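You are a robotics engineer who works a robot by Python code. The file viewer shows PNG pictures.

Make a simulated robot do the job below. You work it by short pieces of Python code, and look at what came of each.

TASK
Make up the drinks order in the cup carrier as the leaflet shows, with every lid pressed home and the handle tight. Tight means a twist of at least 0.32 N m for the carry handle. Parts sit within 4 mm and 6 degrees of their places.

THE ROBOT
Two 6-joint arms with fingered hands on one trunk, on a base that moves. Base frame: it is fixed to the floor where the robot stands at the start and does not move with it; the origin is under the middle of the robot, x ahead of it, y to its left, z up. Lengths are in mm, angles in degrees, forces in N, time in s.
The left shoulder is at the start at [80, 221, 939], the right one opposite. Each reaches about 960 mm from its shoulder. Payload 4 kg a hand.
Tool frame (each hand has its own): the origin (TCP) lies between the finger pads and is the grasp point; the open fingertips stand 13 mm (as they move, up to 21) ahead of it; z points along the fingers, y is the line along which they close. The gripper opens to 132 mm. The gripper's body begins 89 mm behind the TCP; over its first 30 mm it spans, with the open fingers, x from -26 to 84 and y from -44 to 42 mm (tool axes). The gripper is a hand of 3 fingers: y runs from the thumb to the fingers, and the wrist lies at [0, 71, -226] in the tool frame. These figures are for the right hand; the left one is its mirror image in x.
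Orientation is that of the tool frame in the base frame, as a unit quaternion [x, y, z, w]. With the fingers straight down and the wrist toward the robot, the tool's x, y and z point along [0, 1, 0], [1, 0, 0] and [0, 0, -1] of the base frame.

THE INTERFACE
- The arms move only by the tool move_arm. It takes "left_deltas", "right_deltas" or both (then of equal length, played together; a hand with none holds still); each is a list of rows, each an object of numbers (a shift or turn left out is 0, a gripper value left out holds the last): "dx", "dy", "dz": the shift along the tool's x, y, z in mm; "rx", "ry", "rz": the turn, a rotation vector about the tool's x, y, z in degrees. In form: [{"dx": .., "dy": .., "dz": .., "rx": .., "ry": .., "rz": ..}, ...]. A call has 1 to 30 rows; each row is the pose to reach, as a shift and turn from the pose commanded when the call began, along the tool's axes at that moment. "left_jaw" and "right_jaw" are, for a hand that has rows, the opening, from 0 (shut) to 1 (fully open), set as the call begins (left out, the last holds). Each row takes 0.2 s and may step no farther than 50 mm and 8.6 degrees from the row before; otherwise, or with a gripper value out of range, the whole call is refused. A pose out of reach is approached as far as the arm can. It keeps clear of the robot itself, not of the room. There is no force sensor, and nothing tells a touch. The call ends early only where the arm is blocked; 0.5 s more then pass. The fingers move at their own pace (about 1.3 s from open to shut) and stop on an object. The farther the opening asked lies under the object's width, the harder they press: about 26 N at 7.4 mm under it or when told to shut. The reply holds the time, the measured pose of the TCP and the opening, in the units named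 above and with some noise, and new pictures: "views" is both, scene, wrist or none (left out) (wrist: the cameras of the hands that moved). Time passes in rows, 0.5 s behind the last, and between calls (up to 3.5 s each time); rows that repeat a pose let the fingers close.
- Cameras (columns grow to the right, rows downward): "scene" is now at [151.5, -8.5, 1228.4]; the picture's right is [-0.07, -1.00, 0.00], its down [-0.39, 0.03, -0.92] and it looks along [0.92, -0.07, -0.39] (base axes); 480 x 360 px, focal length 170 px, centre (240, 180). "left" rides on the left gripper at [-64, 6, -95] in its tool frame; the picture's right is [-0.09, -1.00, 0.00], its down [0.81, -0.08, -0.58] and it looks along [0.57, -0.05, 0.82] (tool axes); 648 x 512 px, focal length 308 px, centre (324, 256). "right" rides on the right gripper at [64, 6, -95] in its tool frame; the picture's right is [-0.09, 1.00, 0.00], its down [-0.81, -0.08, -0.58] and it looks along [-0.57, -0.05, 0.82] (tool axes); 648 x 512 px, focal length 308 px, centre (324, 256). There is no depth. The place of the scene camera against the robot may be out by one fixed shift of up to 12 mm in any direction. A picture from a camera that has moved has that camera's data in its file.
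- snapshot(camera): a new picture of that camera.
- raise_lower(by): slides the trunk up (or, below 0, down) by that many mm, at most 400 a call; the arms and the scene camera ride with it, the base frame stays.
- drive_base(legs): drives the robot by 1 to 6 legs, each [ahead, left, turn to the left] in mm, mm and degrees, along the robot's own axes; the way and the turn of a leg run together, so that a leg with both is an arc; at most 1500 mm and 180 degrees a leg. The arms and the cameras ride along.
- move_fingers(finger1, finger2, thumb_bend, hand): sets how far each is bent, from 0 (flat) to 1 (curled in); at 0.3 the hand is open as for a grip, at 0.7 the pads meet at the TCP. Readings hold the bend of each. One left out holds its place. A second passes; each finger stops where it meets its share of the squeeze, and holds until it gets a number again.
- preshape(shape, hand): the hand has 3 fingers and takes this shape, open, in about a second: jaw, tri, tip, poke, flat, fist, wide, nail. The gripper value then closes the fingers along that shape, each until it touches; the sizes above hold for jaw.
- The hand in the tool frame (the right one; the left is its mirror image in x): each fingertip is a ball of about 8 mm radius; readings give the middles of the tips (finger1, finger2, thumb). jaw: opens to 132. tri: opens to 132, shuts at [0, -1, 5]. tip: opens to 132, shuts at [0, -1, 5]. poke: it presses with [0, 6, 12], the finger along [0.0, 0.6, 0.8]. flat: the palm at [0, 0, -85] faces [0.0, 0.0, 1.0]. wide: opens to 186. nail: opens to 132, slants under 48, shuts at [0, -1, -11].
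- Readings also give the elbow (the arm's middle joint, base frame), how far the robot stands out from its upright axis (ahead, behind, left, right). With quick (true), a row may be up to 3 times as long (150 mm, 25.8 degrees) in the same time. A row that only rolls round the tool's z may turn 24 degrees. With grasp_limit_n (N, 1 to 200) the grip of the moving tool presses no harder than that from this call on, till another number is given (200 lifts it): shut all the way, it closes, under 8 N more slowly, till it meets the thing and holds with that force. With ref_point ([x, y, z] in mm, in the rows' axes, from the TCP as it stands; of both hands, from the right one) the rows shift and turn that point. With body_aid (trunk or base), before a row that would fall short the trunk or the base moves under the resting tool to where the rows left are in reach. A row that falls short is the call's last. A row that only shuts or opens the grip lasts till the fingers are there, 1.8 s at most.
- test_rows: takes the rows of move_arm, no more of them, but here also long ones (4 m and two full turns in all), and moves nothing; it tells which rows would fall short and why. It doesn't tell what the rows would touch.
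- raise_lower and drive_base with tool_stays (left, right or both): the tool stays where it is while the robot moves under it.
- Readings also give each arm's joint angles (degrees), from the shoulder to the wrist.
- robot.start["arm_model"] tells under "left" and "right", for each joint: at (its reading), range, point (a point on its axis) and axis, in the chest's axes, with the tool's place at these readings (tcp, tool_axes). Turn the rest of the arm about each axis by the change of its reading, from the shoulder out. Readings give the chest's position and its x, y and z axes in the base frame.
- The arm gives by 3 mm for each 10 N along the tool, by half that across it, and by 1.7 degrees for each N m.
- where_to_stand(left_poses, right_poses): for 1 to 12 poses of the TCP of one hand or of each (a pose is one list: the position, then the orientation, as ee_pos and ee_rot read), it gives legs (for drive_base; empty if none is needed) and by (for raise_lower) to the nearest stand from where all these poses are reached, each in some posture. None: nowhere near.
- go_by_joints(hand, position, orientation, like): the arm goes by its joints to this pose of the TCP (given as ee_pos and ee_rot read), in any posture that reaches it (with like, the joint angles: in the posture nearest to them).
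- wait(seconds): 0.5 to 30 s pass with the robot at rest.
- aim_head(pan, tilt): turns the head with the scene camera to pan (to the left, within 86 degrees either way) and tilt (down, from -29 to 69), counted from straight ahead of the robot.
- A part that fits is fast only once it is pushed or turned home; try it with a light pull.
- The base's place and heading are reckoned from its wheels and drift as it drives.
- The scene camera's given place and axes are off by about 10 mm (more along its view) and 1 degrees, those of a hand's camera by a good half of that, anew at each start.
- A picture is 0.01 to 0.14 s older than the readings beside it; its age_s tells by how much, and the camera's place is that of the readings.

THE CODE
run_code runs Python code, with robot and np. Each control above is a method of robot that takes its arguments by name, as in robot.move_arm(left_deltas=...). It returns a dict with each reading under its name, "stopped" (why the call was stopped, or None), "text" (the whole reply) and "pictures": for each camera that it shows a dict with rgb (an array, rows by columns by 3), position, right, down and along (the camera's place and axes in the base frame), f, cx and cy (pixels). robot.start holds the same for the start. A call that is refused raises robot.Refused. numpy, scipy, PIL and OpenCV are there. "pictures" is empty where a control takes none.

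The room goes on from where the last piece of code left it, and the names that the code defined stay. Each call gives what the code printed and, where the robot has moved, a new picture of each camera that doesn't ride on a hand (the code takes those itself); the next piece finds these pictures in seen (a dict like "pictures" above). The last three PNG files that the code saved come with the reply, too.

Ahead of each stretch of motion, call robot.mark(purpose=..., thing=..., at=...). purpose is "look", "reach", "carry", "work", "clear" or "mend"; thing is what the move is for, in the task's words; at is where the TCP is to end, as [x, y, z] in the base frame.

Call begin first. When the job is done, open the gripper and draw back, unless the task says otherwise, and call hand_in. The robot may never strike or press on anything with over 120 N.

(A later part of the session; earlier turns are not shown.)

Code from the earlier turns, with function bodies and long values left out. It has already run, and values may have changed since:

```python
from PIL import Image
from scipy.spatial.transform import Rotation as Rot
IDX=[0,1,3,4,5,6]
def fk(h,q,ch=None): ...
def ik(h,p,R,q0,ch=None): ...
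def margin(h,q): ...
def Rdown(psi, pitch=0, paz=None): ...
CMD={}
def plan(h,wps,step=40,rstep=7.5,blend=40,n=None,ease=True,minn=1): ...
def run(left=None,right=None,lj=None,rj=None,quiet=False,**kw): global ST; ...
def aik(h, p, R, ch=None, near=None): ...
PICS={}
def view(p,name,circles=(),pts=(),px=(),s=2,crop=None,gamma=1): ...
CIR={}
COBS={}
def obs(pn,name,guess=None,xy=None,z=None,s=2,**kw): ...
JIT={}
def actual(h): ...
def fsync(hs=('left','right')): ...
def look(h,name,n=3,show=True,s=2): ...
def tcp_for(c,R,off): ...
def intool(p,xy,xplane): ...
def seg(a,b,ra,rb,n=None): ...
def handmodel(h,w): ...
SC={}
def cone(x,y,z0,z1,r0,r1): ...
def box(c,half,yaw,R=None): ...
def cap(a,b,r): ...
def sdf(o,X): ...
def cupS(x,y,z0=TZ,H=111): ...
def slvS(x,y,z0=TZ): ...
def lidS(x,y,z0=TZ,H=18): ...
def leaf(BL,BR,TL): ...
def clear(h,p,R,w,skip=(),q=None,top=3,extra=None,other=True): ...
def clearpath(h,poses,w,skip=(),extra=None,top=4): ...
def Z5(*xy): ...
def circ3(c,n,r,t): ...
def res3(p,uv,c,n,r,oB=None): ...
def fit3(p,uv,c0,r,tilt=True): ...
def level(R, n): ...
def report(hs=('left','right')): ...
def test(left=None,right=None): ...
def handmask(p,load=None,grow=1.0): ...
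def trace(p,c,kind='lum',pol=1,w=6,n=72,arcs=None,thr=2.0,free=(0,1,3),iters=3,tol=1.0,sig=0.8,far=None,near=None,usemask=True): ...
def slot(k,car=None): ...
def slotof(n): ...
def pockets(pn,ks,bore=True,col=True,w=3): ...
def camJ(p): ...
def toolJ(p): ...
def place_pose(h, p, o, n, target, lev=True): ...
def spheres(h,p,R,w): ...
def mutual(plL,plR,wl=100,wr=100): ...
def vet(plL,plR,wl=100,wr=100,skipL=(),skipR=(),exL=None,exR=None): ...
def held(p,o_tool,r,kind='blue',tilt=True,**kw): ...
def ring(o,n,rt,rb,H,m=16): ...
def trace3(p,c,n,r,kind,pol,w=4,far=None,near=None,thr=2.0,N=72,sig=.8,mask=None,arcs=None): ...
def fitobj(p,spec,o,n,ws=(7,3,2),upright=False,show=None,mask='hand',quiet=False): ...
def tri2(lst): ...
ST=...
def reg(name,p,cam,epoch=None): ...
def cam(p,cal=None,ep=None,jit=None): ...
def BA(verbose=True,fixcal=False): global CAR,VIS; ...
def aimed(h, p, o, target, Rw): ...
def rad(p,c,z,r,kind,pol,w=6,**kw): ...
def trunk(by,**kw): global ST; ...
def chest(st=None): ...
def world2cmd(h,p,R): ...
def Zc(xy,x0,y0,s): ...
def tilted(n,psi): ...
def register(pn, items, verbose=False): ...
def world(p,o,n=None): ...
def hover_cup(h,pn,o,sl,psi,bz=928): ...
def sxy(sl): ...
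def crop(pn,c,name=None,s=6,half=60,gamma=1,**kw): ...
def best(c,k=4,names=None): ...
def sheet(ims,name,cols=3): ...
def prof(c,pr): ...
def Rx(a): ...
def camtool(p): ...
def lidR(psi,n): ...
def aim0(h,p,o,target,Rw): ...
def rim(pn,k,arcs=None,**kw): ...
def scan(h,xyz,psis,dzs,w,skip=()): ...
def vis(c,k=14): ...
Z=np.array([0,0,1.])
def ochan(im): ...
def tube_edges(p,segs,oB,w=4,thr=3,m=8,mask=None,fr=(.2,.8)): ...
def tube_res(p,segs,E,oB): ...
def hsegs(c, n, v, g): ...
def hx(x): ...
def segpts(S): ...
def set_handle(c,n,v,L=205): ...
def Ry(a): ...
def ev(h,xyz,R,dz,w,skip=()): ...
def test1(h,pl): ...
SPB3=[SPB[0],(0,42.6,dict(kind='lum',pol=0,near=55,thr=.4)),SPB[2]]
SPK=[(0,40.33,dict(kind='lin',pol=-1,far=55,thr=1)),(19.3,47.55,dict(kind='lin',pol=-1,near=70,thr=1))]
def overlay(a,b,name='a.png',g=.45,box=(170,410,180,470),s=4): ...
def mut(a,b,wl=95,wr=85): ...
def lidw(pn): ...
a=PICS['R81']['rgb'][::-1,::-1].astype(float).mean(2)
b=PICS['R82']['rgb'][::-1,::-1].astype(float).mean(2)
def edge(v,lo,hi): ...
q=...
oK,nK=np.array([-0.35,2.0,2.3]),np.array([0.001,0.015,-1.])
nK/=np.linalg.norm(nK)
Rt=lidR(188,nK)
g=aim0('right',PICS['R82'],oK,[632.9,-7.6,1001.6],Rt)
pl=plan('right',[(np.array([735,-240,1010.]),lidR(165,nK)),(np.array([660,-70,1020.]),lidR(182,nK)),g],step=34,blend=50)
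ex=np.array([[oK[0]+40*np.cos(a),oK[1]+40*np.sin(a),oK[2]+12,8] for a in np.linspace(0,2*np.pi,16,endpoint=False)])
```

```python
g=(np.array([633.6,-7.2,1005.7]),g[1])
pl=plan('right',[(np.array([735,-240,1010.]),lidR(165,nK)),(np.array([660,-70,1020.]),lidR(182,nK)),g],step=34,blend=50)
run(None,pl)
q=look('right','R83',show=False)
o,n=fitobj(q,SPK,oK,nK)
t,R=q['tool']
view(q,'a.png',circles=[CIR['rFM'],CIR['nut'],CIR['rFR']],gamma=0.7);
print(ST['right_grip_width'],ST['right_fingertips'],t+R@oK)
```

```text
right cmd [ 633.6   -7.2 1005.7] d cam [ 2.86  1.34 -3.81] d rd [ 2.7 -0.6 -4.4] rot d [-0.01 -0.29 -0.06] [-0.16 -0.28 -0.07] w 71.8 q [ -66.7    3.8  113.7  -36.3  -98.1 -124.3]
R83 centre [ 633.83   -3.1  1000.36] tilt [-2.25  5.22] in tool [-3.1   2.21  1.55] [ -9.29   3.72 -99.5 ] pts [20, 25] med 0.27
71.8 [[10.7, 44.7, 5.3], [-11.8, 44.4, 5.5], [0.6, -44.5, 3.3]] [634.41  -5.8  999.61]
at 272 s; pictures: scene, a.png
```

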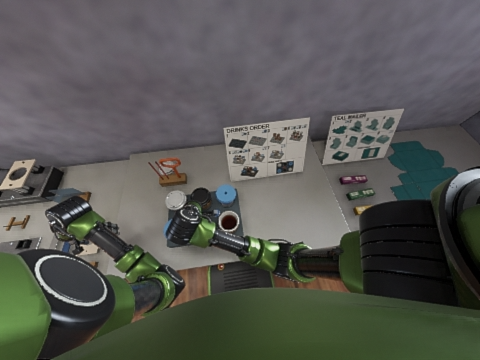

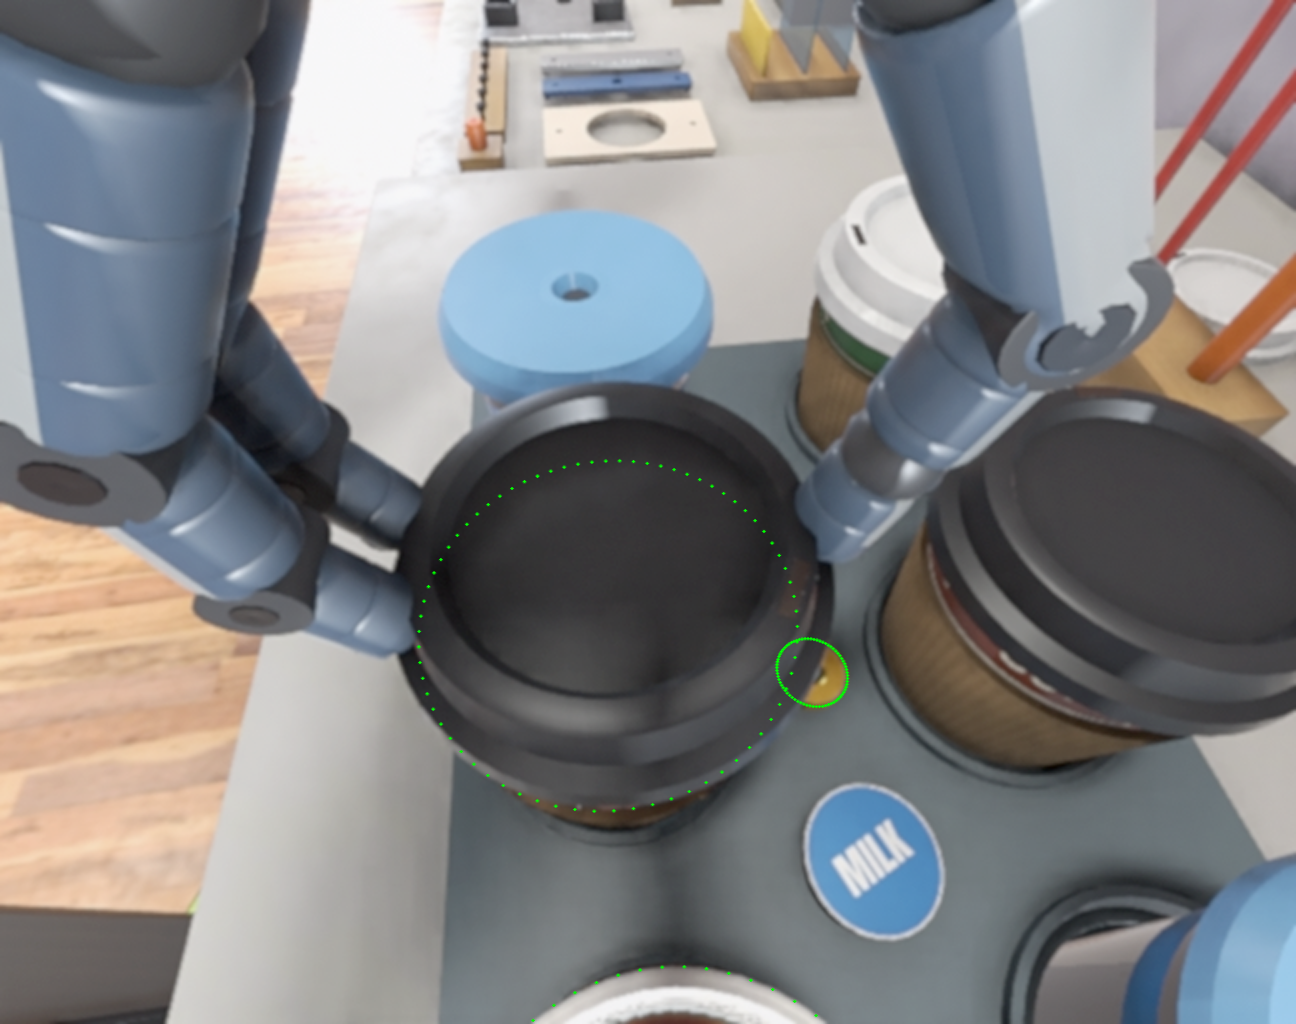

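```python
rim('R77','FM');obs('R77','creamLw',kind='lin',pol=1,w=4,free=(0,1),thr=1.5)
obs('R83','creamRw',kind='lin',pol=1,w=4,free=(0,1),thr=1.5)
obs('R83','nut',kind='red' if False else 'blue',pol=-1,w=4,free=(0,1),thr=1.0,arcs=[(-95,30)])
rim('R83','FR')
view(PICS['R83'],'a.png',px=[COBS[k] for k in COBS if k[0]=='R83'],crop=(200,280,648,512),s=3,gamma=.7)
BA(verbose=['rFM','rFR','nut','creamRw'])
tJ,RJ=toolJ(PICS['R83']);print(tJ+RJ@oK,np.degrees((RJ@nK)[:2]),JIT['R83'])
q=PICS['R83'];t,R=q['tool']
fitobj(q,SPB3,R.T@(np.array([615,105,976.5])-t),R.T@Z,upright=True)
```

```text
R77 rFM [633.12  -7.35 967.83  44.36] 30
R77 creamLw [688.36  57.5  903.55  18.03] 27
R83 creamRw [706.27 -53.78 903.62  17.93] 22
R83 nut [697.12   3.27 898.23  11.83] 23
R83 rFR [ 650.78 -120.83  967.86   44.34] 13
L [ 0.78 -5.24 -0.74 -0.42  0.89  0.7 ] R [-3.71  0.96 -4.62  0.6  -0.96  0.5 ] ep1 [-0.31  0.75  0.04] car [697.36   3.03   8.69 132.11 115.22] [0.28 0.26 0.05]
creamRw [706.74 -52.93 903.5   17.99] [0.31 0.27 1.04 0.06]
nut [697.35   3.11 898.35  11.77] [0.28 0.26 1.04 0.08]
rFM [633.12  -7.42 968.06  44.31] [0.29 0.27 1.03 0.07]
rFR [ 650.8  -120.39  967.99   44.31] [0.32 0.29 1.03 0.08]
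worst px [(('L49', 'rFM'), 1.49), (('L2', 'slvM'), 1.43), (('L1', 'hdb'), 1.43), (('L43', 'rBM'), 1.4), (('L19', 'bBLb'), 1.39)]
[634.7   -5.49 999.27] [-0.25  0.01] [-0.27 -0.03  0.44 -0.04 -0.02 -0.03]
R83 centre [614.68 104.11 977.  ] tilt [-0. -0.] in tool [-111.98    5.91   24.7 ] [  0.23   1.12 -99.99] pts [22, 22, 3] med 0.13
at 272 s; pictures: a.png
```

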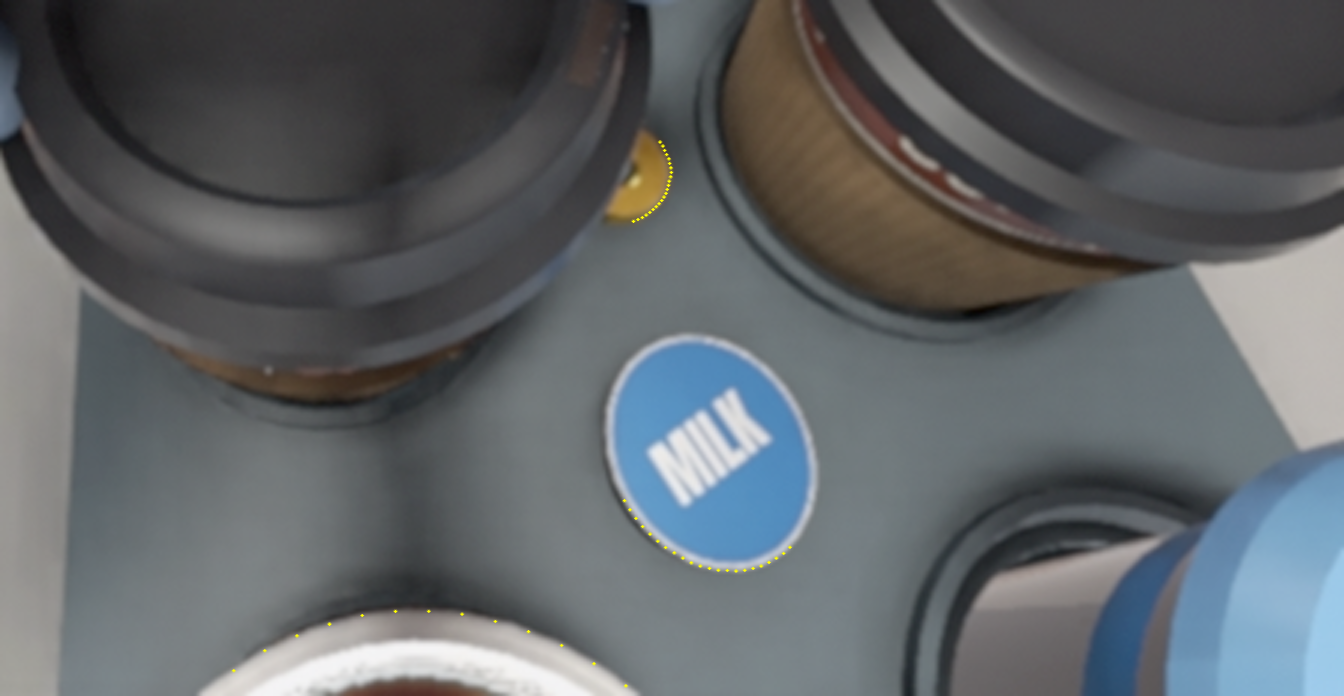

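```python
g=place_pose('right',PICS['R83'],oK,nK,[633.1,-7.4,981.5]);seatFM=g;print(g[0])
robot.mark(purpose='work',thing='black lid on the front middle cup',at=[633.0,-7.4,980.0])
run(None,[(g[0]+[0,0,d],g[1]) for d in (13,8,4,0,-3.5,-7,-9.5,-9.5)])
q=look('right','R84',show=False);t,R=q['tool']
print(ST['right_grip_width'],ST['right_fingertips'],t)
SPT=[(0,40.33,{'kind':'lin','pol':-1,'far':55,'thr':1})]
o,n=fitobj(q,SPK,oK-[0,0,2],nK,upright=True,show='a.png')
```

```text
[632.01  -9.11 987.92]
right cmd [632.01  -9.11 978.42] d cam [3.39 0.43 4.37] d rd [1.99 1.91 3.38] rot d [ 0.21  0.07 -0.19] [ 0.2   0.06 -0.15] w 71.7 q [ -66.5    2.6  111.6  -35.4  -95.5 -122.2]
71.7 [[10.7, 44.7, 5.3], [-12.3, 45.9, 4.7], [0.6, -44.5, 3.3]] [635.4   -8.67 982.79]
R84 centre [633.04  -6.83 980.44] tilt [-0.  0.] in tool [-2.14  2.03  2.4 ] [ -0.31   2.12 -99.98] pts [12, 19] med 0.35
at 274 s; pictures: scene, a.png
```

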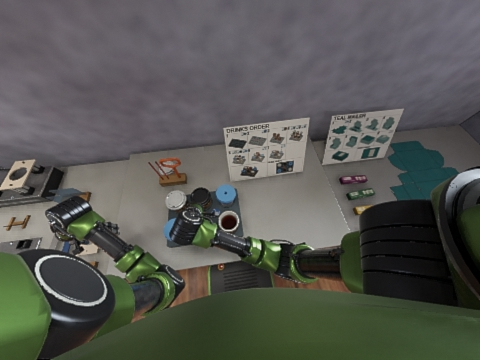

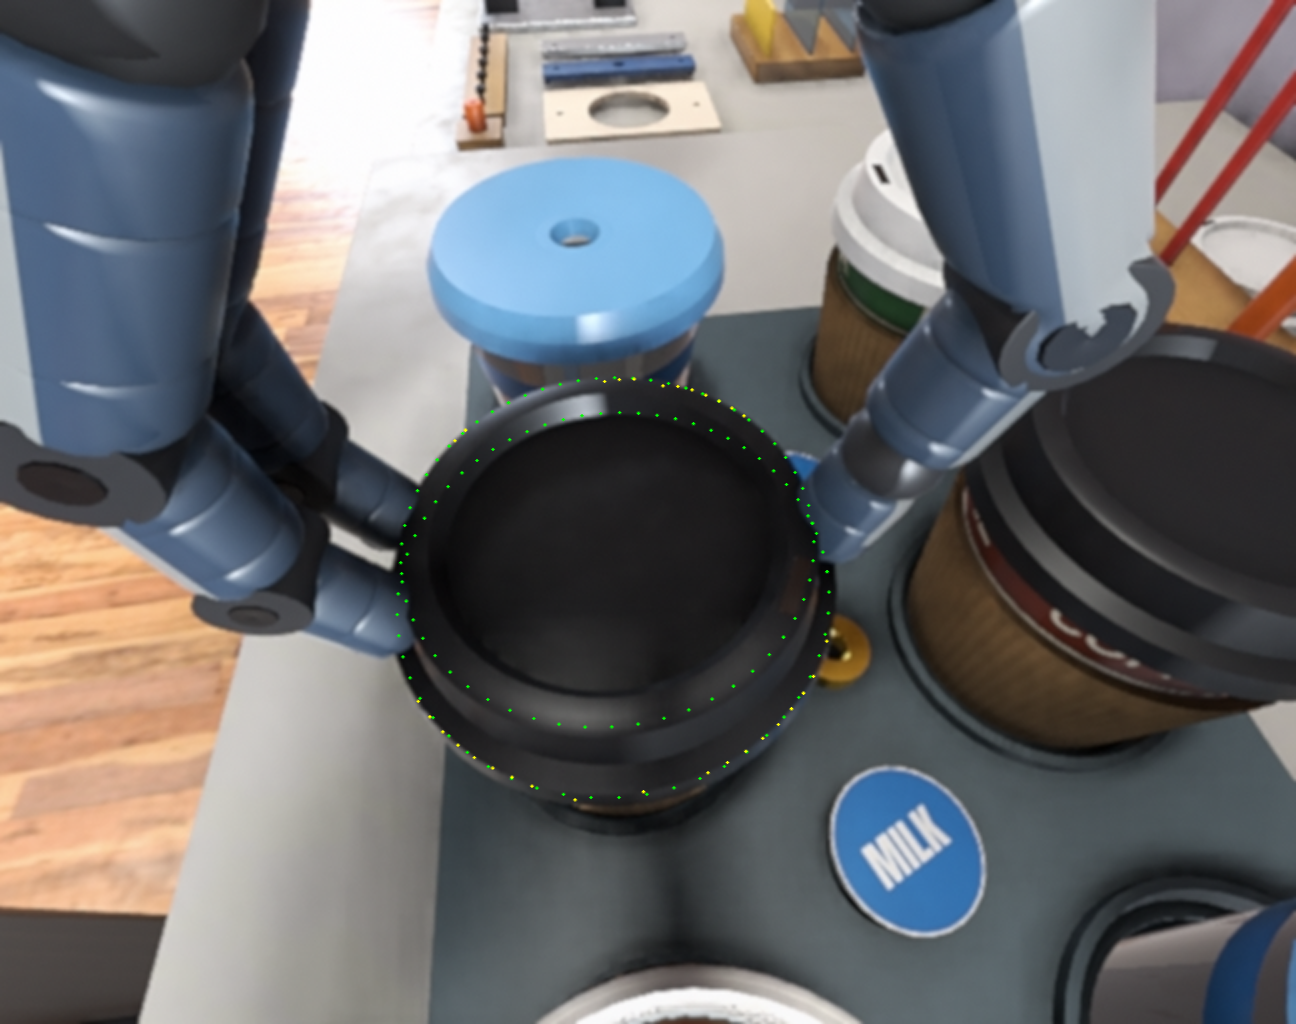

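```python
ims=[view(PICS[k],None,crop=(200,340,430,440),s=5,gamma=.6) for k in ('L49','L50','L51')]
Image.fromarray(np.vstack(ims)).save('a.png')
ims=[view(PICS[k],None,crop=(200,340,430,440),s=5,gamma=.5) for k in ('R83','R84')]
Image.fromarray(np.vstack(ims)).save('b.png')
```

```text
at 274 s; pictures: a.png, b.png
```

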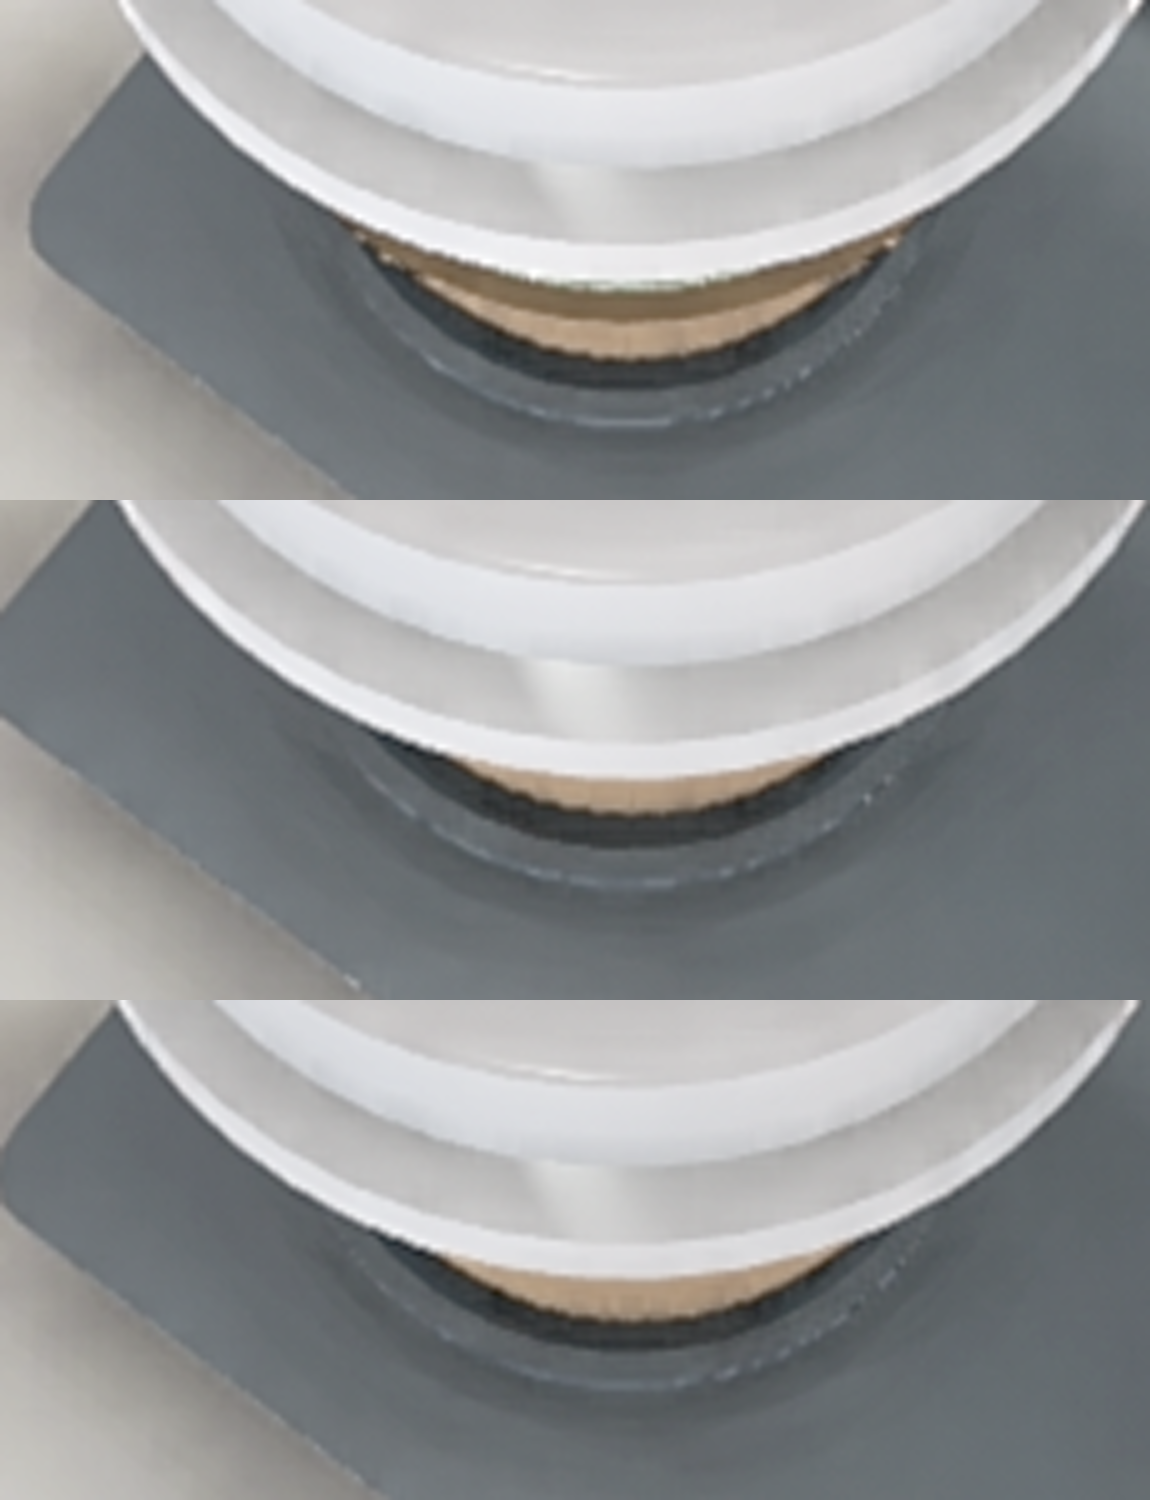

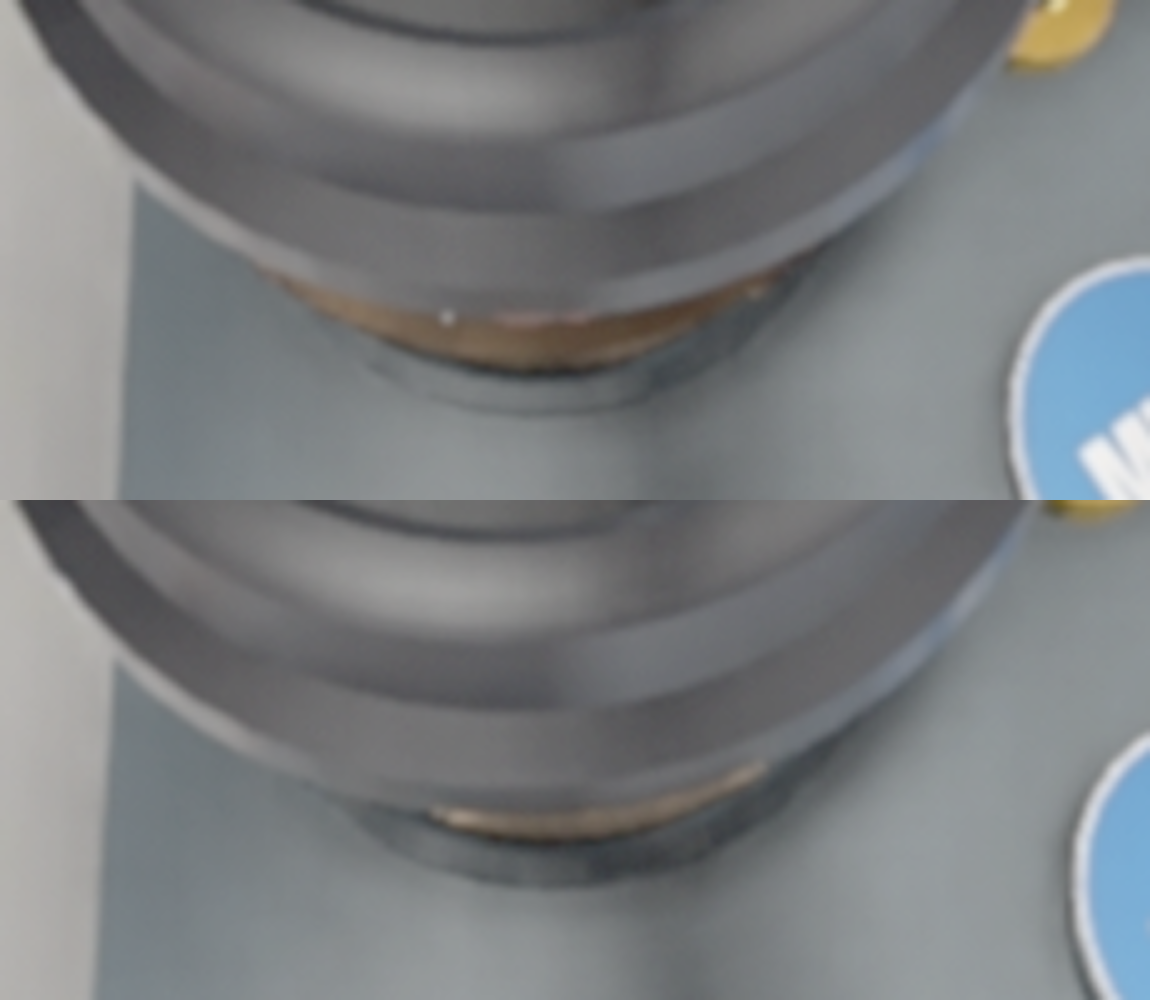

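```python
c0,C0=chest()
def RH(psi,th): return Rdown(psi)@Rx(-th)
print(RH(0,30).T@Z)
def feas(h,xyz,R,dz):
    ch=(c0+[0,0,dz],C0);q=aik(h,np.array(xyz,float),R,ch)
    if q is None: return None,None,None
    m=margin(h,q);el=C0.T@(fk(h,q,ch)[2][2]-ch[0])
    return m,q,el
for dz in (0,100):
  for th in (0,20,25,30,35,40,45):
    s=''
    for psi in range(400,-81,-10):
        m,q,el=feas('right',[697.3,3.1,1088],RH(psi,th),dz)
        s+='-' if m is None else ('#' if m>4 and el[0]>-35 else ('e' if m>4 else 'x'))
    print(dz,th,s)
for dz in (0,100):
  for th in (0,20,25,30,35,40):
    for psi in (8.8,188.8):
        for z in (1057,1110):
            m,q,el=feas('right',[908.2,161.5,z],RH(psi,th),dz);print(dz,th,psi,z,None if m is None else (round(m),np.round(q[IDX])),end=' | ')
    print()
```

```text
[ 0.    0.5  -0.87]
0 0 xxxxxxxxxx#####xxx#####xxxxxxxxxxxxxxxxxxxxxxx###
0 20 xxxxxxxxxxxxx##xxx##xxxxxxxxxxxxxxxxxxxxxxxxxxxxx
0 25 xxxxxxxxxxxxxxxxxxxxxxxxxxxxxxxxxxxxxxxxxxxxxxxxx
0 30 xxxxxxxxxxxxxxxxxxxxxxxxxxxxxxxxxxxxxxxxxxxxxxxxx
0 35 xxxxxxxxxxxxxxxxxxxxxxxxxxxxxxxxxxxxxxxxxxxxxxxxx
0 40 xxxxxxxxxxxxxxxxxxxxxxxxxxxxxxxxxxxxxxxxxxxxxxxxx
0 45 xxxxxxxxxxxxxxxxxxxxxxxxxxxxxxxxxxxxxxxxxxxxxxxxx
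100 0 xxxxxxxx#######xxx#######xxxxxxxxxxxxxxxxxxx#####
100 20 xxxxxxxx#######xxx#######xxxxxxxxxxxxxxxxxxx#####
100 25 xxxxxxxx#######xxx#######xxxxxxxxxxxxxxxxxxx#####
100 30 xxxxxxxx#######xxx#######xxxxxxxxxxxxxxxxxxx#####
100 35 xxxxxxxx#######xxx########xxxxxxxxxxxxxxxxxx#####
100 40 xxxxxxx########xxx########xxxxxxxxxxxxxxxxx######
100 45 ###############xxx###############################
0 0 8.8 1057 None | 0 0 8.8 1110 None | 0 0 188.8 1057 (41, array([ -47.,   49.,   50.,  -29.,  -72., -131.])) | 0 0 188.8 1110 (36, array([ -47.,   51.,   56.,  -28.,  -79., -135.])) | 
0 20 8.8 1057 (15, array([ -43.,   66.,   20.,   14., -100.,   44.])) | 0 20 8.8 1110 (4, array([ -43.,   63.,   34.,   15., -111.,   47.])) | 0 20 188.8 1057 None | 0 20 188.8 1110 None | 
0 25 8.8 1057 (11, array([ -44.,   58.,   36.,   11., -104.,   46.])) | 0 25 8.8 1110 (3, array([ -44.,   58.,   44.,   11., -112.,   48.])) | 0 25 188.8 1057 None | 0 25 188.8 1110 None | 
0 30 8.8 1057 (11, array([ -46.,   53.,   44.,    7., -104.,   47.])) | 0 30 8.8 1110 (3, array([ -46.,   54.,   51.,    8., -112.,   48.])) | 0 30 188.8 1057 None | 0 30 188.8 1110 None | 
0 35 8.8 1057 (12, array([ -47.,   49.,   51.,    4., -103.,   48.])) | 0 35 8.8 1110 (4, array([ -47.,   51.,   57.,    4., -111.,   48.])) | 0 35 188.8 1057 None | 0 35 188.8 1110 None | 
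0 40 8.8 1057 (13, array([ -48.,   46.,   55.,    0., -102.,   48.])) | 0 40 8.8 1110 (6, array([ -48.,   48.,   61.,    0., -109.,   48.])) | 0 40 188.8 1057 None | 0 40 188.8 1110 None | 
100 0 8.8 1057 None | 100 0 8.8 1110 None | 100 0 188.8 1057 (24, array([ -47.,   53.,   26.,  -35.,  -55., -119.])) | 100 0 188.8 1110 (41, array([ -47.,   49.,   43.,  -31.,  -65., -127.])) | 
100 20 8.8 1057 None | 100 20 8.8 1110 None | 100 20 188.8 1057 None | 100 20 188.8 1110 None | 
100 25 8.8 1057 None | 100 25 8.8 1110 (18, array([-44.,  61.,  20.,  10., -93.,  44.])) | 100 25 188.8 1057 None | 100 25 188.8 1110 None | 
100 30 8.8 1057 None | 100 30 8.8 1110 (19, array([-46.,  54.,  35.,   7., -96.,  46.])) | 100 30 188.8 1057 None | 100 30 188.8 1110 None | 
100 35 8.8 1057 (24, array([-47.,  53.,  26.,   4., -83.,  46.])) | 100 35 8.8 1110 (20, array([-47.,  49.,  43.,   4., -95.,  47.])) | 100 35 188.8 1057 None | 100 35 188.8 1110 None | 
100 40 8.8 1057 (32, array([-48.,  48.,  35.,   0., -83.,  48.])) | 100 40 8.8 1110 (21, array([-48.,  46.,  48.,   0., -94.,  48.])) | 100 40 188.8 1057 None | 100 40 188.8 1110 None |
at 274 s; pictures: none, as the robot has not moved
```

```python
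def feas2(h,xyz,R,d):
    ch=(c0+C0@np.array([d[0],d[1],0])+[0,0,d[2]],C0);q=aik(h,np.array(xyz,float),R,ch)
    if q is None: return None,None,None
    m=margin(h,q);el=C0.T@(fk(h,q,ch)[2][2]-ch[0])
    return m,q,el
print('            '+''.join('|' if p%90==0 else ' ' for p in range(270,-121,-10)))
for d in [(0,0,105),(-80,0,105),(-120,0,105),(-160,0,105),(-200,0,105),(-160,0,50),(-200,0,50)]:
  print(d)
  for th in (0,10,20,30,40):
    s=''
    for psi in range(270,-121,-10):
        m,q,el=feas2('right',[697.3,3.1,1085],RH(psi,th),d)
        s+='-' if m is None else ('#' if m>4 and el[0]>-35 and q[3]>22 else ('e' if m>4 else 'x'))
    print('   %3d      '%th+s)
```

```text
|        |        |        |        |   
(0, 0, 105)
     0      ##xxx########xxxxxxxxxxxxxxxxxx#######xx
    10      ##xxx########xxxxxxxxxxxxxxxxxx#######xx
    20      ##xxx########xxxxxxxxxxxxxxxxx########xx
    30      ##xxx########xxxxxxxxxxxxxxxxx########xx
    40      ##xxx##########xxxxxxxxxxxxx##########xx
(-80, 0, 105)
     0      ###xx#########xxxxxxxxxxxxxxxxx########x
    10      ###xx#########xxxxxxxxxxxxxxxxx########x
    20      ###xxx########xxxxxxxxxxxxxxxx#########x
    30      ###xxx#########xxxxxxxxxxxxxx##########x
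    40      ###xxx##############xxxxx##############x
(-120, 0, 105)
     0      ###xxx#########xxxxxxxxxxxxxxxx########x
    10      ###xxx#########xxxxxxxxxxxxxxx#########x
    20      ###xxx#########xxxxxxxxxxxxxxx#########x
    30      ###xxx##########xxxxxxxxxxxxx##########x
    40      ###xxx#################################x
(-160, 0, 105)
     0      ####xx#########xxxxxxxxxxxxxxx##########
    10      ####xx##########xxxxxxxxxxxxxx##########
    20      ####xx##########xxxxxxxxxxxxx###########
    30      ###xxx############xxxxxxxxxx###########x
    40      ###xxx#################################x
(-200, 0, 105)
     0      ####xx###########xxxx----xxxx###########
    10      ####xx###########xxxxxxxxxxxx###########
    20      ####xx############xxxxxxxxxx############
    30      ####xx#############xxxxxxxx#############
    40      ----------##########################----
(-160, 0, 50)
     0      ####xx########xxxxxxxxxxxxxxxxx#########
    10      ####xx########xxxxxxxxxxxxxxxxxx########
    20      ###xxx########xxxxxxxxxxxxxxxxx########x
    30      ###xxx#########xxxxxxxxxxxxxxxx########x
    40      ###xxx##########xxxxxxxxxxxxxx#########x
(-200, 0, 50)
     0      ####xx#########xxxxxxxxxxxxxxxx#########
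    10      ####xx#########xxxxxxxxxxxxxxxx#########
    20      ####xx#########xxxxxxxxxxxxxxxx#########
    30      ####xx##########xxxxxxxxxxxxxx##########
    40      ###----e##########xxxxxxxxxx###########-
at 274 s; pictures: none, as the robot has not moved
```

```python
for d in [(0,0,108),(-250,100,105),(-250,130,105),(-220,100,105),(-250,130,50)]:
  print(d)
  for th in (35,40,45,50):
    out=[]
    for psi in range(200,-101,-30):
        m,q,el=feas2('right',[697.3,3.1,1088],RH(psi,th),d)
        out.append('  --  ' if m is None else '%3d/%3d'%(m,q[3]))
    print('   %3d '%th,' '.join(out))
def RS(h,az):
    z=np.array([np.cos(np.radians(az)),np.sin(np.radians(az)),0]);x=np.array([0,0,-1. if h=='left' else 1.]);return np.stack([x,np.cross(z,x),z],1)
for d in [(-250,100,105),(-250,100,0),(-250,100,-150),(-250,100,-300),(-300,100,-200)]:
    print(d)
    for nm,pts in [('st',[(896,235,1030),(896,235,1160)]),('FL',[(615,105,1160),(615,105,1030)]),('BR',[(780,-100,1160),(780,-100,1030)])]:
        s=''
        for az in range(-90,91,10):
            r=[feas2('left',p_,RS('left',az),d) for p_ in pts]
            s+='-' if any(a[0] is None for a in r) else ('#' if all(a[0]>6 and a[2][0]>-35 and a[1][3]>22 for a in r) else ('e' if all(a[0]>6 for a in r) else 'x'))
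        print('   ',nm,s[:9],s[9],s[10:])
```

```text
(0, 0, 108)
    35   12/ 85   8/ 92   3/ 99   0/106  -3/110  -3/111  -1/108   2/102   6/ 94  10/ 87   9/ 83
    40   10/ 81   7/ 89   4/ 98   3/107   2/112   2/113   2/109   4/101   6/ 92   9/ 83   8/ 77
    45    8/ 75   7/ 85   6/ 97   6/107   7/114   8/115   7/110   6/101   6/ 89   8/ 79   8/ 71
    50    7/ 70   6/ 82   7/ 95  10/107  14/115  14/116  11/111   7/100   6/ 86   7/ 74   8/ 64
(-250, 100, 105)
    35    4/ 28  30/ 40  21/ 55  13/ 67   7/ 77   3/ 82   3/ 83   6/ 78  13/ 68  20/ 56  29/ 42
    40    --    24/ 26  22/ 50  15/ 67  10/ 79   8/ 86   7/ 86  10/ 80  14/ 68  21/ 52  27/ 29
    45    --     --    23/ 44  16/ 66  13/ 81  12/ 89  12/ 89  13/ 82  16/ 68  22/ 47   --  
    50    --     --    25/ 37  18/ 65  17/ 82  18/ 91  18/ 92  17/ 83  18/ 66  24/ 40   --  
(-250, 130, 105)
    35    1/ 38  27/ 46  20/ 58  12/ 70   6/ 80   2/ 85   2/ 86   5/ 81  11/ 73  18/ 61  25/ 49
    40    --    27/ 35  20/ 53  14/ 69   9/ 81   7/ 88   6/ 89   8/ 84  12/ 73  18/ 58  27/ 40
    45    --     --    21/ 48  15/ 68  12/ 83  12/ 91  12/ 92  12/ 86  14/ 72  19/ 54  24/ 26
    50    --     --    23/ 41  17/ 66  16/ 83  17/ 93  17/ 94  16/ 87  16/ 72  20/ 49   --  
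(-220, 100, 105)
    35    5/ 46  23/ 54  17/ 65  10/ 76   4/ 84   1/ 89   1/ 89   4/ 84  10/ 76  17/ 65  23/ 54
    40    5/ 33  24/ 46  17/ 61  11/ 75   8/ 86   6/ 92   6/ 92   7/ 86  11/ 75  17/ 61  24/ 46
    45    --    26/ 35  18/ 57  13/ 74  11/ 88  11/ 95  11/ 95  11/ 88  13/ 74  18/ 57  26/ 35
    50    --     --    18/ 52  15/ 73  15/ 89  16/ 97  16/ 97  15/ 88  15/ 73  18/ 52   --  
(-250, 130, 50)
    35    1/ 49  18/ 55  11/ 66   4/ 77  -1/ 86  -5/ 91  -5/ 92  -2/ 88   2/ 79  10/ 69  16/ 58
    40    1/ 37  18/ 47  12/ 62   5/ 76   1/ 88  -1/ 94  -1/ 95   0/ 90   4/ 80  10/ 66  17/ 51
    45    --    20/ 37  12/ 57   7/ 75   4/ 89   3/ 97   3/ 98   4/ 92   6/ 79  10/ 62  18/ 42
    50    --     --    13/ 52   8/ 74   7/ 90   8/100   8/101   7/ 93   8/ 79  11/ 59  21/ 30
(-250, 100, 105)
    st --------- - ---------
    FL ----xx### # ##xxxxxx-
    BR -------## # xx-------
(-250, 100, 0)
    st --------- e ###x#----
    FL -xxxxx### # ####xxxxx
    BR ----##### # ####x----
(-250, 100, -150)
    st -------## # #####xx#-
    FL xxxxx#### x xxx######
    BR --x###### # ####xxx--
(-250, 100, -300)
    st ------### # ########x
    FL xxxxx###x x xxxxx####
    BR -xx###### # #######x-
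(-300, 100, -200)
    st -------e# # ######x--
    FL xxxxx#### # #x#######
    BR ---###### # #####xx--
at 274 s; pictures: none, as the robot has not moved
```

```python
for d in [(0,0,108),(-100,0,108),(-200,80,108),(-250,130,108)]:
  print(d)
  for th,psi in [(45,200),(45,188),(45,170),(40,188)]:
    out=[]
    for xyz in [(697,3,1110),(697,3,1150),(697,3,1200),(715,-112,1110),(715,-112,1200),(730,-220,1110),(730,-220,1200)]:
        m,q,el=feas2('right',xyz,RH(psi,th),d)
        out.append('     --      ' if m is None else '%3d/%4d/%4d'%(q[3],q[5],q[6]))
    print('   ',th,psi,' '.join(out))
print()
for xyz in [(908,161,1057),(908,161,1105),(905,50,1105),(890,-100,1105),(830,-250,1100),(760,-330,1090)]:
    out=[]
    for psi in (-20,9,50,90,130,170,200):
        m,q,el=feas2('right',xyz,RH(psi,45),(0,0,0));out.append('     --      ' if m is None else '%3d/%4d/%4d'%(q[3],q[5],q[6]))
    print(xyz,' '.join(out))
```

```text
(0, 0, 108)
    45 200  78/-109/-146  83/-115/-146  87/-122/-146  95/-115/-157 104/-129/-156 105/-118/-170 114/-132/-169
    45 188  82/-110/-136  86/-116/-136  91/-123/-135  97/-115/-147 106/-129/-146 106/-118/-161 115/-132/-160
    45 170  88/-111/-120  92/-117/-120  97/-124/-119 101/-115/-132 110/-130/-131 109/-118/-146 117/-133/-145
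    40 188  86/-109/-136  90/-115/-136  95/-122/-136 101/-113/-147 110/-127/-147 110/-115/-160 119/-130/-160
(-100, 0, 108)
    45 200  54/ -99/-153  60/-106/-153  66/-113/-153  74/-108/-163  84/-121/-163  85/-112/-174  94/-125/-174
    45 188  59/-101/-143  64/-107/-143  70/-114/-142  77/-109/-153  86/-122/-152  86/-112/-164  95/-126/-164
    45 170  67/-103/-127  72/-109/-127  77/-116/-126  82/-110/-138  91/-123/-137  89/-113/-149  98/-126/-149
    40 188  65/-100/-142  70/-106/-142  75/-113/-142  82/-107/-153  91/-120/-153  91/-110/-164 100/-124/-164
(-200, 80, 108)
    45 200  30/ -88/-165  41/ -97/-164  49/-105/-164  54/-100/-174  65/-113/-174  62/-103/ 175  73/-116/ 174
    45 188  36/ -91/-154  45/ -99/-154  52/-107/-154  55/-100/-164  67/-114/-164  62/-103/-174  73/-116/-174
    45 170  47/ -95/-139  54/-102/-138  60/-109/-138  60/-102/-149  71/-115/-148  65/-104/-159  75/-117/-159
    40 188  48/ -93/-154  54/ -99/-154  60/-106/-154  63/-100/-164  73/-113/-164  70/-102/-174  79/-115/-174
(-250, 130, 108)
    45 200      --            --        33/ -97/-170  34/ -91/ 179  51/-107/ 179  43/ -95/ 170  57/-109/ 169
    45 188      --        23/ -88/-160  37/ -99/-160  36/ -91/-170  52/-107/-170  42/ -94/-179  56/-109/-179
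    45 170  25/ -85/-145  38/ -95/-144  46/-103/-144  42/ -94/-155  56/-109/-154  44/ -95/-164  58/-110/-164
    40 188  31/ -85/-159  41/ -93/-159  48/-101/-159  48/ -93/-169  60/-107/-169  53/ -95/-179  64/-108/-179

(908, 161, 1057)  34/ -89/  80  59/ -99/  48  70/-102/   1  61/ -99/ -44      --            --            --      
(908, 161, 1105)  43/ -98/  79  64/-106/  47  75/-109/   1  66/-106/ -43  33/ -93/ -87      --            --      
(905, 50, 1105)  78/-114/  72  90/-117/  41  96/-118/  -5  87/-116/ -51  67/-110/ -93  35/ -98/-132      --      
(890, -100, 1105) 108/-125/  62 116/-126/  29 117/-126/ -18 107/-125/ -63  91/-122/-104  74/-117/-141  67/-115/-167
(830, -250, 1100) 133/-130/  50 138/-129/  15 136/-130/ -36 124/-131/ -81 111/-130/-119 101/-129/-154  98/-128/-179
(760, -330, 1090) 147/-127/  43 150/-124/   3 145/-128/ -53 135/-132/ -95 124/-133/-131 117/-133/-163 116/-133/ 172
at 274 s; pictures: none, as the robot has not moved
```

```python
for b in [(-120,0),(-150,0),(-150,60),(-180,60),(-180,120),(-200,100),(-220,140)]:
    print(b)
    for th in (42,):
        s=''
        for psi in range(230,-121,-10):
            m,q,el=feas2('right',[697.3,3.1,1088],RH(psi,th),(*b,108))
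            s+='-' if m is None else ('#' if m>6 and el[0]>-35 and q[3]>28 else ('e' if m>6 else 'x'))
        print('   th',th,s,s.count('#')*10)
    for dz in (-100,-220):
      o=''
      for nm,pts in [('st',[(896,235,1030),(896,235,1100)]),('FL',[(615,105,1160),(615,105,1030)]),('BR',[(780,-100,1160),(780,-100,1030)])]:
        s=''
        for az in range(-90,91,10):
            r=[feas2('left',p_,RS('left',az),(*b,dz)) for p_ in pts]
            s+='-' if any(a[0] is None for a in r) else ('#' if all(a[0]>6 and a[2][0]>-35 and a[1][3]>22 for a in r) else ('e' if all(a[0]>6 for a in r) else 'x'))
        o+='  %s %s %s %s'%(nm,s[:9],s[9],s[10:])
      print('   ',dz,o)
```

```text
(-120, 0)
   th 42 xx#################################x 330
    -100   st -----xx## # #######xx  FL xxxxxxxxx x xxxxxxxxx  BR xxxx##### # ####xxxxx
    -220   st ----xxx## # #########  FL xxxxxxxxx x xxxxxxxx#  BR xxxx####x x xx#######
(-150, 0)
   th 42 xx#################################x 330
    -100   st ------### # ######xxx  FL xxxxxxxx# x xxxxxxxxx  BR xxxx##### # ####xxxxx
    -220   st -----x### # #########  FL xxxxxxxxx x xxxxxxxx#  BR xxxx##### # #########
(-150, 60)
   th 42 xxx################################# 330
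    -100   st -----x### # ######xxx  FL xxxxxxx#x x xxxxxxxxx  BR xxx###### # ####xxxxx
    -220   st ----xx### # #########  FL xxxxxxxxx x xxxxxxx##  BR xxx###### # ########x
(-180, 60)
   th 42 xxx################################# 330
    -100   st ------### # ######xxx  FL xxxxxxx## x xxxxxxxxx  BR -xx###### # ####xxxx-
    -220   st -----x### # #########  FL xxxxxx#xx x xxxxxx###  BR xxx###### # #######xx
(-180, 120)
   th 42 xxxx################################ 320
    -100   st ------### # #####xxx-  FL xxxxxx##x x xxx#xxxxx  BR -xx###### # ###xxxx--
    -220   st ----x#### # ########x  FL xxxxx#xxx x xxxxx####  BR xx####### # ######xx-
(-200, 100)
   th 42 xxxx################################ 320
    -100   st ------### # #####xxx-  FL xxxxxx### x xxx##xxxx  BR -xx###### # ###xxxx--
    -220   st -----#### # ########x  FL xxxxx##xx x xxxxx####  BR xxx###### # #######x-
(-220, 140)
   th 42 #xxx################################ 330
    -100   st ------### # ####xxx--  FL xxxxx#### e xx###xxxx  BR --####### # ##xxxx---
    -220   st -----#### # #######xx  FL xxxxx##xx x xxxx#####  BR -x####### # ######x--
at 274 s; pictures: none, as the robot has not moved
```

```python
from scipy.interpolate import PchipInterpolator, CubicSpline
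def qof(h,pose,ch=None):
    ch=ch or (c0,C0);q=aik(h,pose[0],pose[1],ch);q,e=ik(h,pose[0],pose[1],q,ch)
    if e>0.5: print('ik err',e,np.round(q))
    return q
def jplan(h,wps,step=40,rstep=7.5,n=None,ch=None,start=None):
    ch=ch or (c0,C0);W=[start or CMD[h]]+list(wps)
    Q=np.array([qof(h,w,ch) if isinstance(w,tuple) else np.array(w,float) for w in W]);PW=[fk(h,q,ch)[:2] for q in Q]
    d=[max(np.linalg.norm(a[0]-b[0])/step,np.degrees(Rot.from_matrix(a[1].T@b[1]).magnitude())/rstep,.3) for a,b in zip(PW[:-1],PW[1:])]
    s=np.r_[0,np.cumsum(d)];sp=PchipInterpolator(s,Q) if len(W)>2 else (lambda u:Q[0]+np.outer(u/s[-1],Q[1]-Q[0]))
    u=np.linspace(0,s[-1],300);QQ=sp(u);PP=[fk(h,q,ch)[:2] for q in QQ]
    c=np.r_[0,np.cumsum([max(np.linalg.norm(a[0]-b[0])/step,np.degrees(Rot.from_matrix(a[1].T@b[1]).magnitude())/rstep) for a,b in zip(PP[:-1],PP[1:])])]
    n=n or int(np.ceil(c[-1]+1.4));v=np.ones(n);v[0]=.55;v[-1]=.35
    if n>2: v[-2]=.75
    k=np.cumsum(v)/v.sum()*c[-1];Qs=sp(np.interp(k,c,u));out=[tuple(fk(h,q,ch)[:2]) for q in Qs]
    if isinstance(W[-1],tuple): out[-1]=W[-1]
    jplan.Q=Qs;return out
SC['lFM']=('cone',633.1,-7.4,962,982,47.5,42)
hc=np.array([908.15,161.45,1055.2]);Rh=RH(8.8,42)
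pre=(hc-Rh@np.array([0,0,48.]),Rh)
up=(seatFM[0]+[2,3,32],seatFM[1])
mid=(np.array([740,50,1075.]),RH(120,15))
print(np.round(qof('right',up)),np.round(qof('right',pre)))
pl=jplan('right',[up,pre],start=seatFM)
for r,q in zip(pl,jplan.Q): print(np.round(r[0]),np.round(q[IDX]),np.round(r[1][:,2],2))
clearpath('right',pl,80,('table',));mutual(None,pl,95,80)
```

```text
[ -66.    5.    0.  115.  -36. -101. -126.] [ -51.   42.    0.   68.   -1. -109.   50.]
[ 633.   -8. 1010.] [ -66.    4.  115.  -36.  -99. -125.] [-0.02 -0.01 -1.  ]
[ 640.   12. 1041.] [ -66.    8.  115.  -36. -102. -126.] [-0.02  0.04 -1.  ]
[ 649.   37. 1071.] [ -65.   12.  115.  -35. -103. -125.] [-0.02  0.1  -0.99]
[ 657.   62. 1100.] [ -64.   16.  115.  -35. -104. -122.] [-0.02  0.19 -0.98]
[ 665.   88. 1129.] [ -64.   20.  114.  -34. -105. -117.] [-0.03  0.28 -0.96]
[ 673.  111. 1153.] [ -63.   23.  113.  -32. -106. -111.] [-0.03  0.37 -0.93]
[ 681.  132. 1174.] [ -62.   26.  112.  -31. -107. -105.] [-0.03  0.46 -0.89]
[ 689.  151. 1191.] [ -61.   28.  111.  -29. -107.  -98.] [-0.02  0.53 -0.85]
[ 697.  168. 1205.] [ -61.   30.  109.  -28. -108.  -91.] [-0.01  0.6  -0.8 ]
[ 707.  183. 1217.] [ -60.   32.  107.  -27. -108.  -84.] [ 0.01  0.66 -0.75]
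[ 717.  196. 1226.] [ -59.   33.  105.  -25. -108.  -76.] [ 0.03  0.7  -0.71]
[ 727.  208. 1233.] [ -59.   34.  103.  -24. -108.  -69.] [ 0.06  0.74 -0.67]
[ 739.  218. 1237.] [ -58.   35.  102.  -22. -108.  -61.] [ 0.1   0.77 -0.63]
[ 751.  226. 1240.] [ -58.   36.   99.  -21. -109.  -54.] [ 0.15  0.79 -0.59]
[ 764.  232. 1240.] [ -57.   37.   97.  -19. -109.  -46.] [ 0.2   0.8  -0.57]
[ 777.  237. 1238.] [ -56.   38.   95.  -18. -109.  -38.] [ 0.25  0.8  -0.55]
[ 790.  239. 1233.] [ -56.   39.   93.  -16. -109.  -31.] [ 0.31  0.79 -0.53]
[ 802.  240. 1227.] [ -55.   39.   91.  -15. -109.  -23.] [ 0.36  0.77 -0.53]
[ 815.  239. 1219.] [ -55.   40.   89.  -14. -109.  -16.] [ 0.42  0.74 -0.53]
[ 827.  237. 1209.] [ -54.   40.   86.  -12. -109.   -8.] [ 0.47  0.7  -0.53]
[ 838.  232. 1198.] [ -54.   41.   84.  -11. -109.   -1.] [ 0.52  0.65 -0.55]
[ 848.  226. 1185.] [ -54.   41.   82.   -9. -109.    6.] [ 0.57  0.59 -0.57]
[ 857.  218. 1171.] [ -53.   41.   80.   -8. -109.   14.] [ 0.61  0.53 -0.59]
[ 864.  209. 1157.] [ -53.   41.   77.   -7. -109.   21.] [ 0.64  0.46 -0.62]
[ 870.  198. 1141.] [ -52.   42.   75.   -5. -109.   28.] [ 0.66  0.38 -0.65]
[ 874.  186. 1125.] [ -52.   42.   73.   -4. -109.   35.] [ 0.67  0.29 -0.68]
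[ 876.  172. 1109.] [ -51.   42.   71.   -3. -109.   42.] [ 0.67  0.2  -0.71]
[ 877.  162. 1097.] [ -51.   42.   69.   -2. -109.   48.] [ 0.67  0.14 -0.73]
[ 876.  157. 1091.] [ -51.   42.   68.   -1. -109.   50.] [ 0.66  0.1  -0.74]
right clearance [(14.8, 'lFM', 'thumbT', 0), (26.6, 'cFM', 'thumbT', 0), (39.2, 'lBM', 'thumbT', 0), (43.2, 'cBM', 'thumbT', 0)]
between arms (np.float64(50.5), 11)
at 274 s; pictures: none, as the robot has not moved
```

```python
robot.mark(purpose='clear',thing='black lid',at=[634.0,-6.0,1020.0])
g=seatFM
run(None,[(g[0]+[0,0,-4],g[1]),(g[0]+[0,0,-2],g[1]),(g[0]+[0,0,8],g[1]),(g[0]+[1,2,24],g[1]),(g[0]+[2,4,36],g[1])],rj=0.72)
q=look('right','R85',show=False);t,R=q['tool']
fitobj(q,SPB3,R.T@(np.array([615,105,976.5])-t),R.T@Z,upright=True)
view(q,'a.png',circles=[np.array([633.1,-7.4,981.5,40.33]),np.array([633.1,-7.4,962.2,47.55]),np.array([763.4,13.4,981.5,40.33]),np.array([763.4,13.4,962.2,47.55])],gamma=.6);
```

```text
right cmd [ 634.01   -5.11 1023.92] d cam [ 2.81 -0.01 -3.  ] d rd [ 0.69  0.91 -3.82] rot d [-0.12  0.06 -0.2 ] [-0.12  0.04 -0.07] w 94.2 q [ -66.6    5.3  115.4  -36.1 -100.9 -126.2]
R85 centre [615.73 103.23 977.31] tilt [-0. -0.] in tool [-110.33    5.04   43.45] [  0.26   2.19 -99.98] pts [22, 21, 16] med 0.14
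at 276 s; pictures: scene, a.png
```

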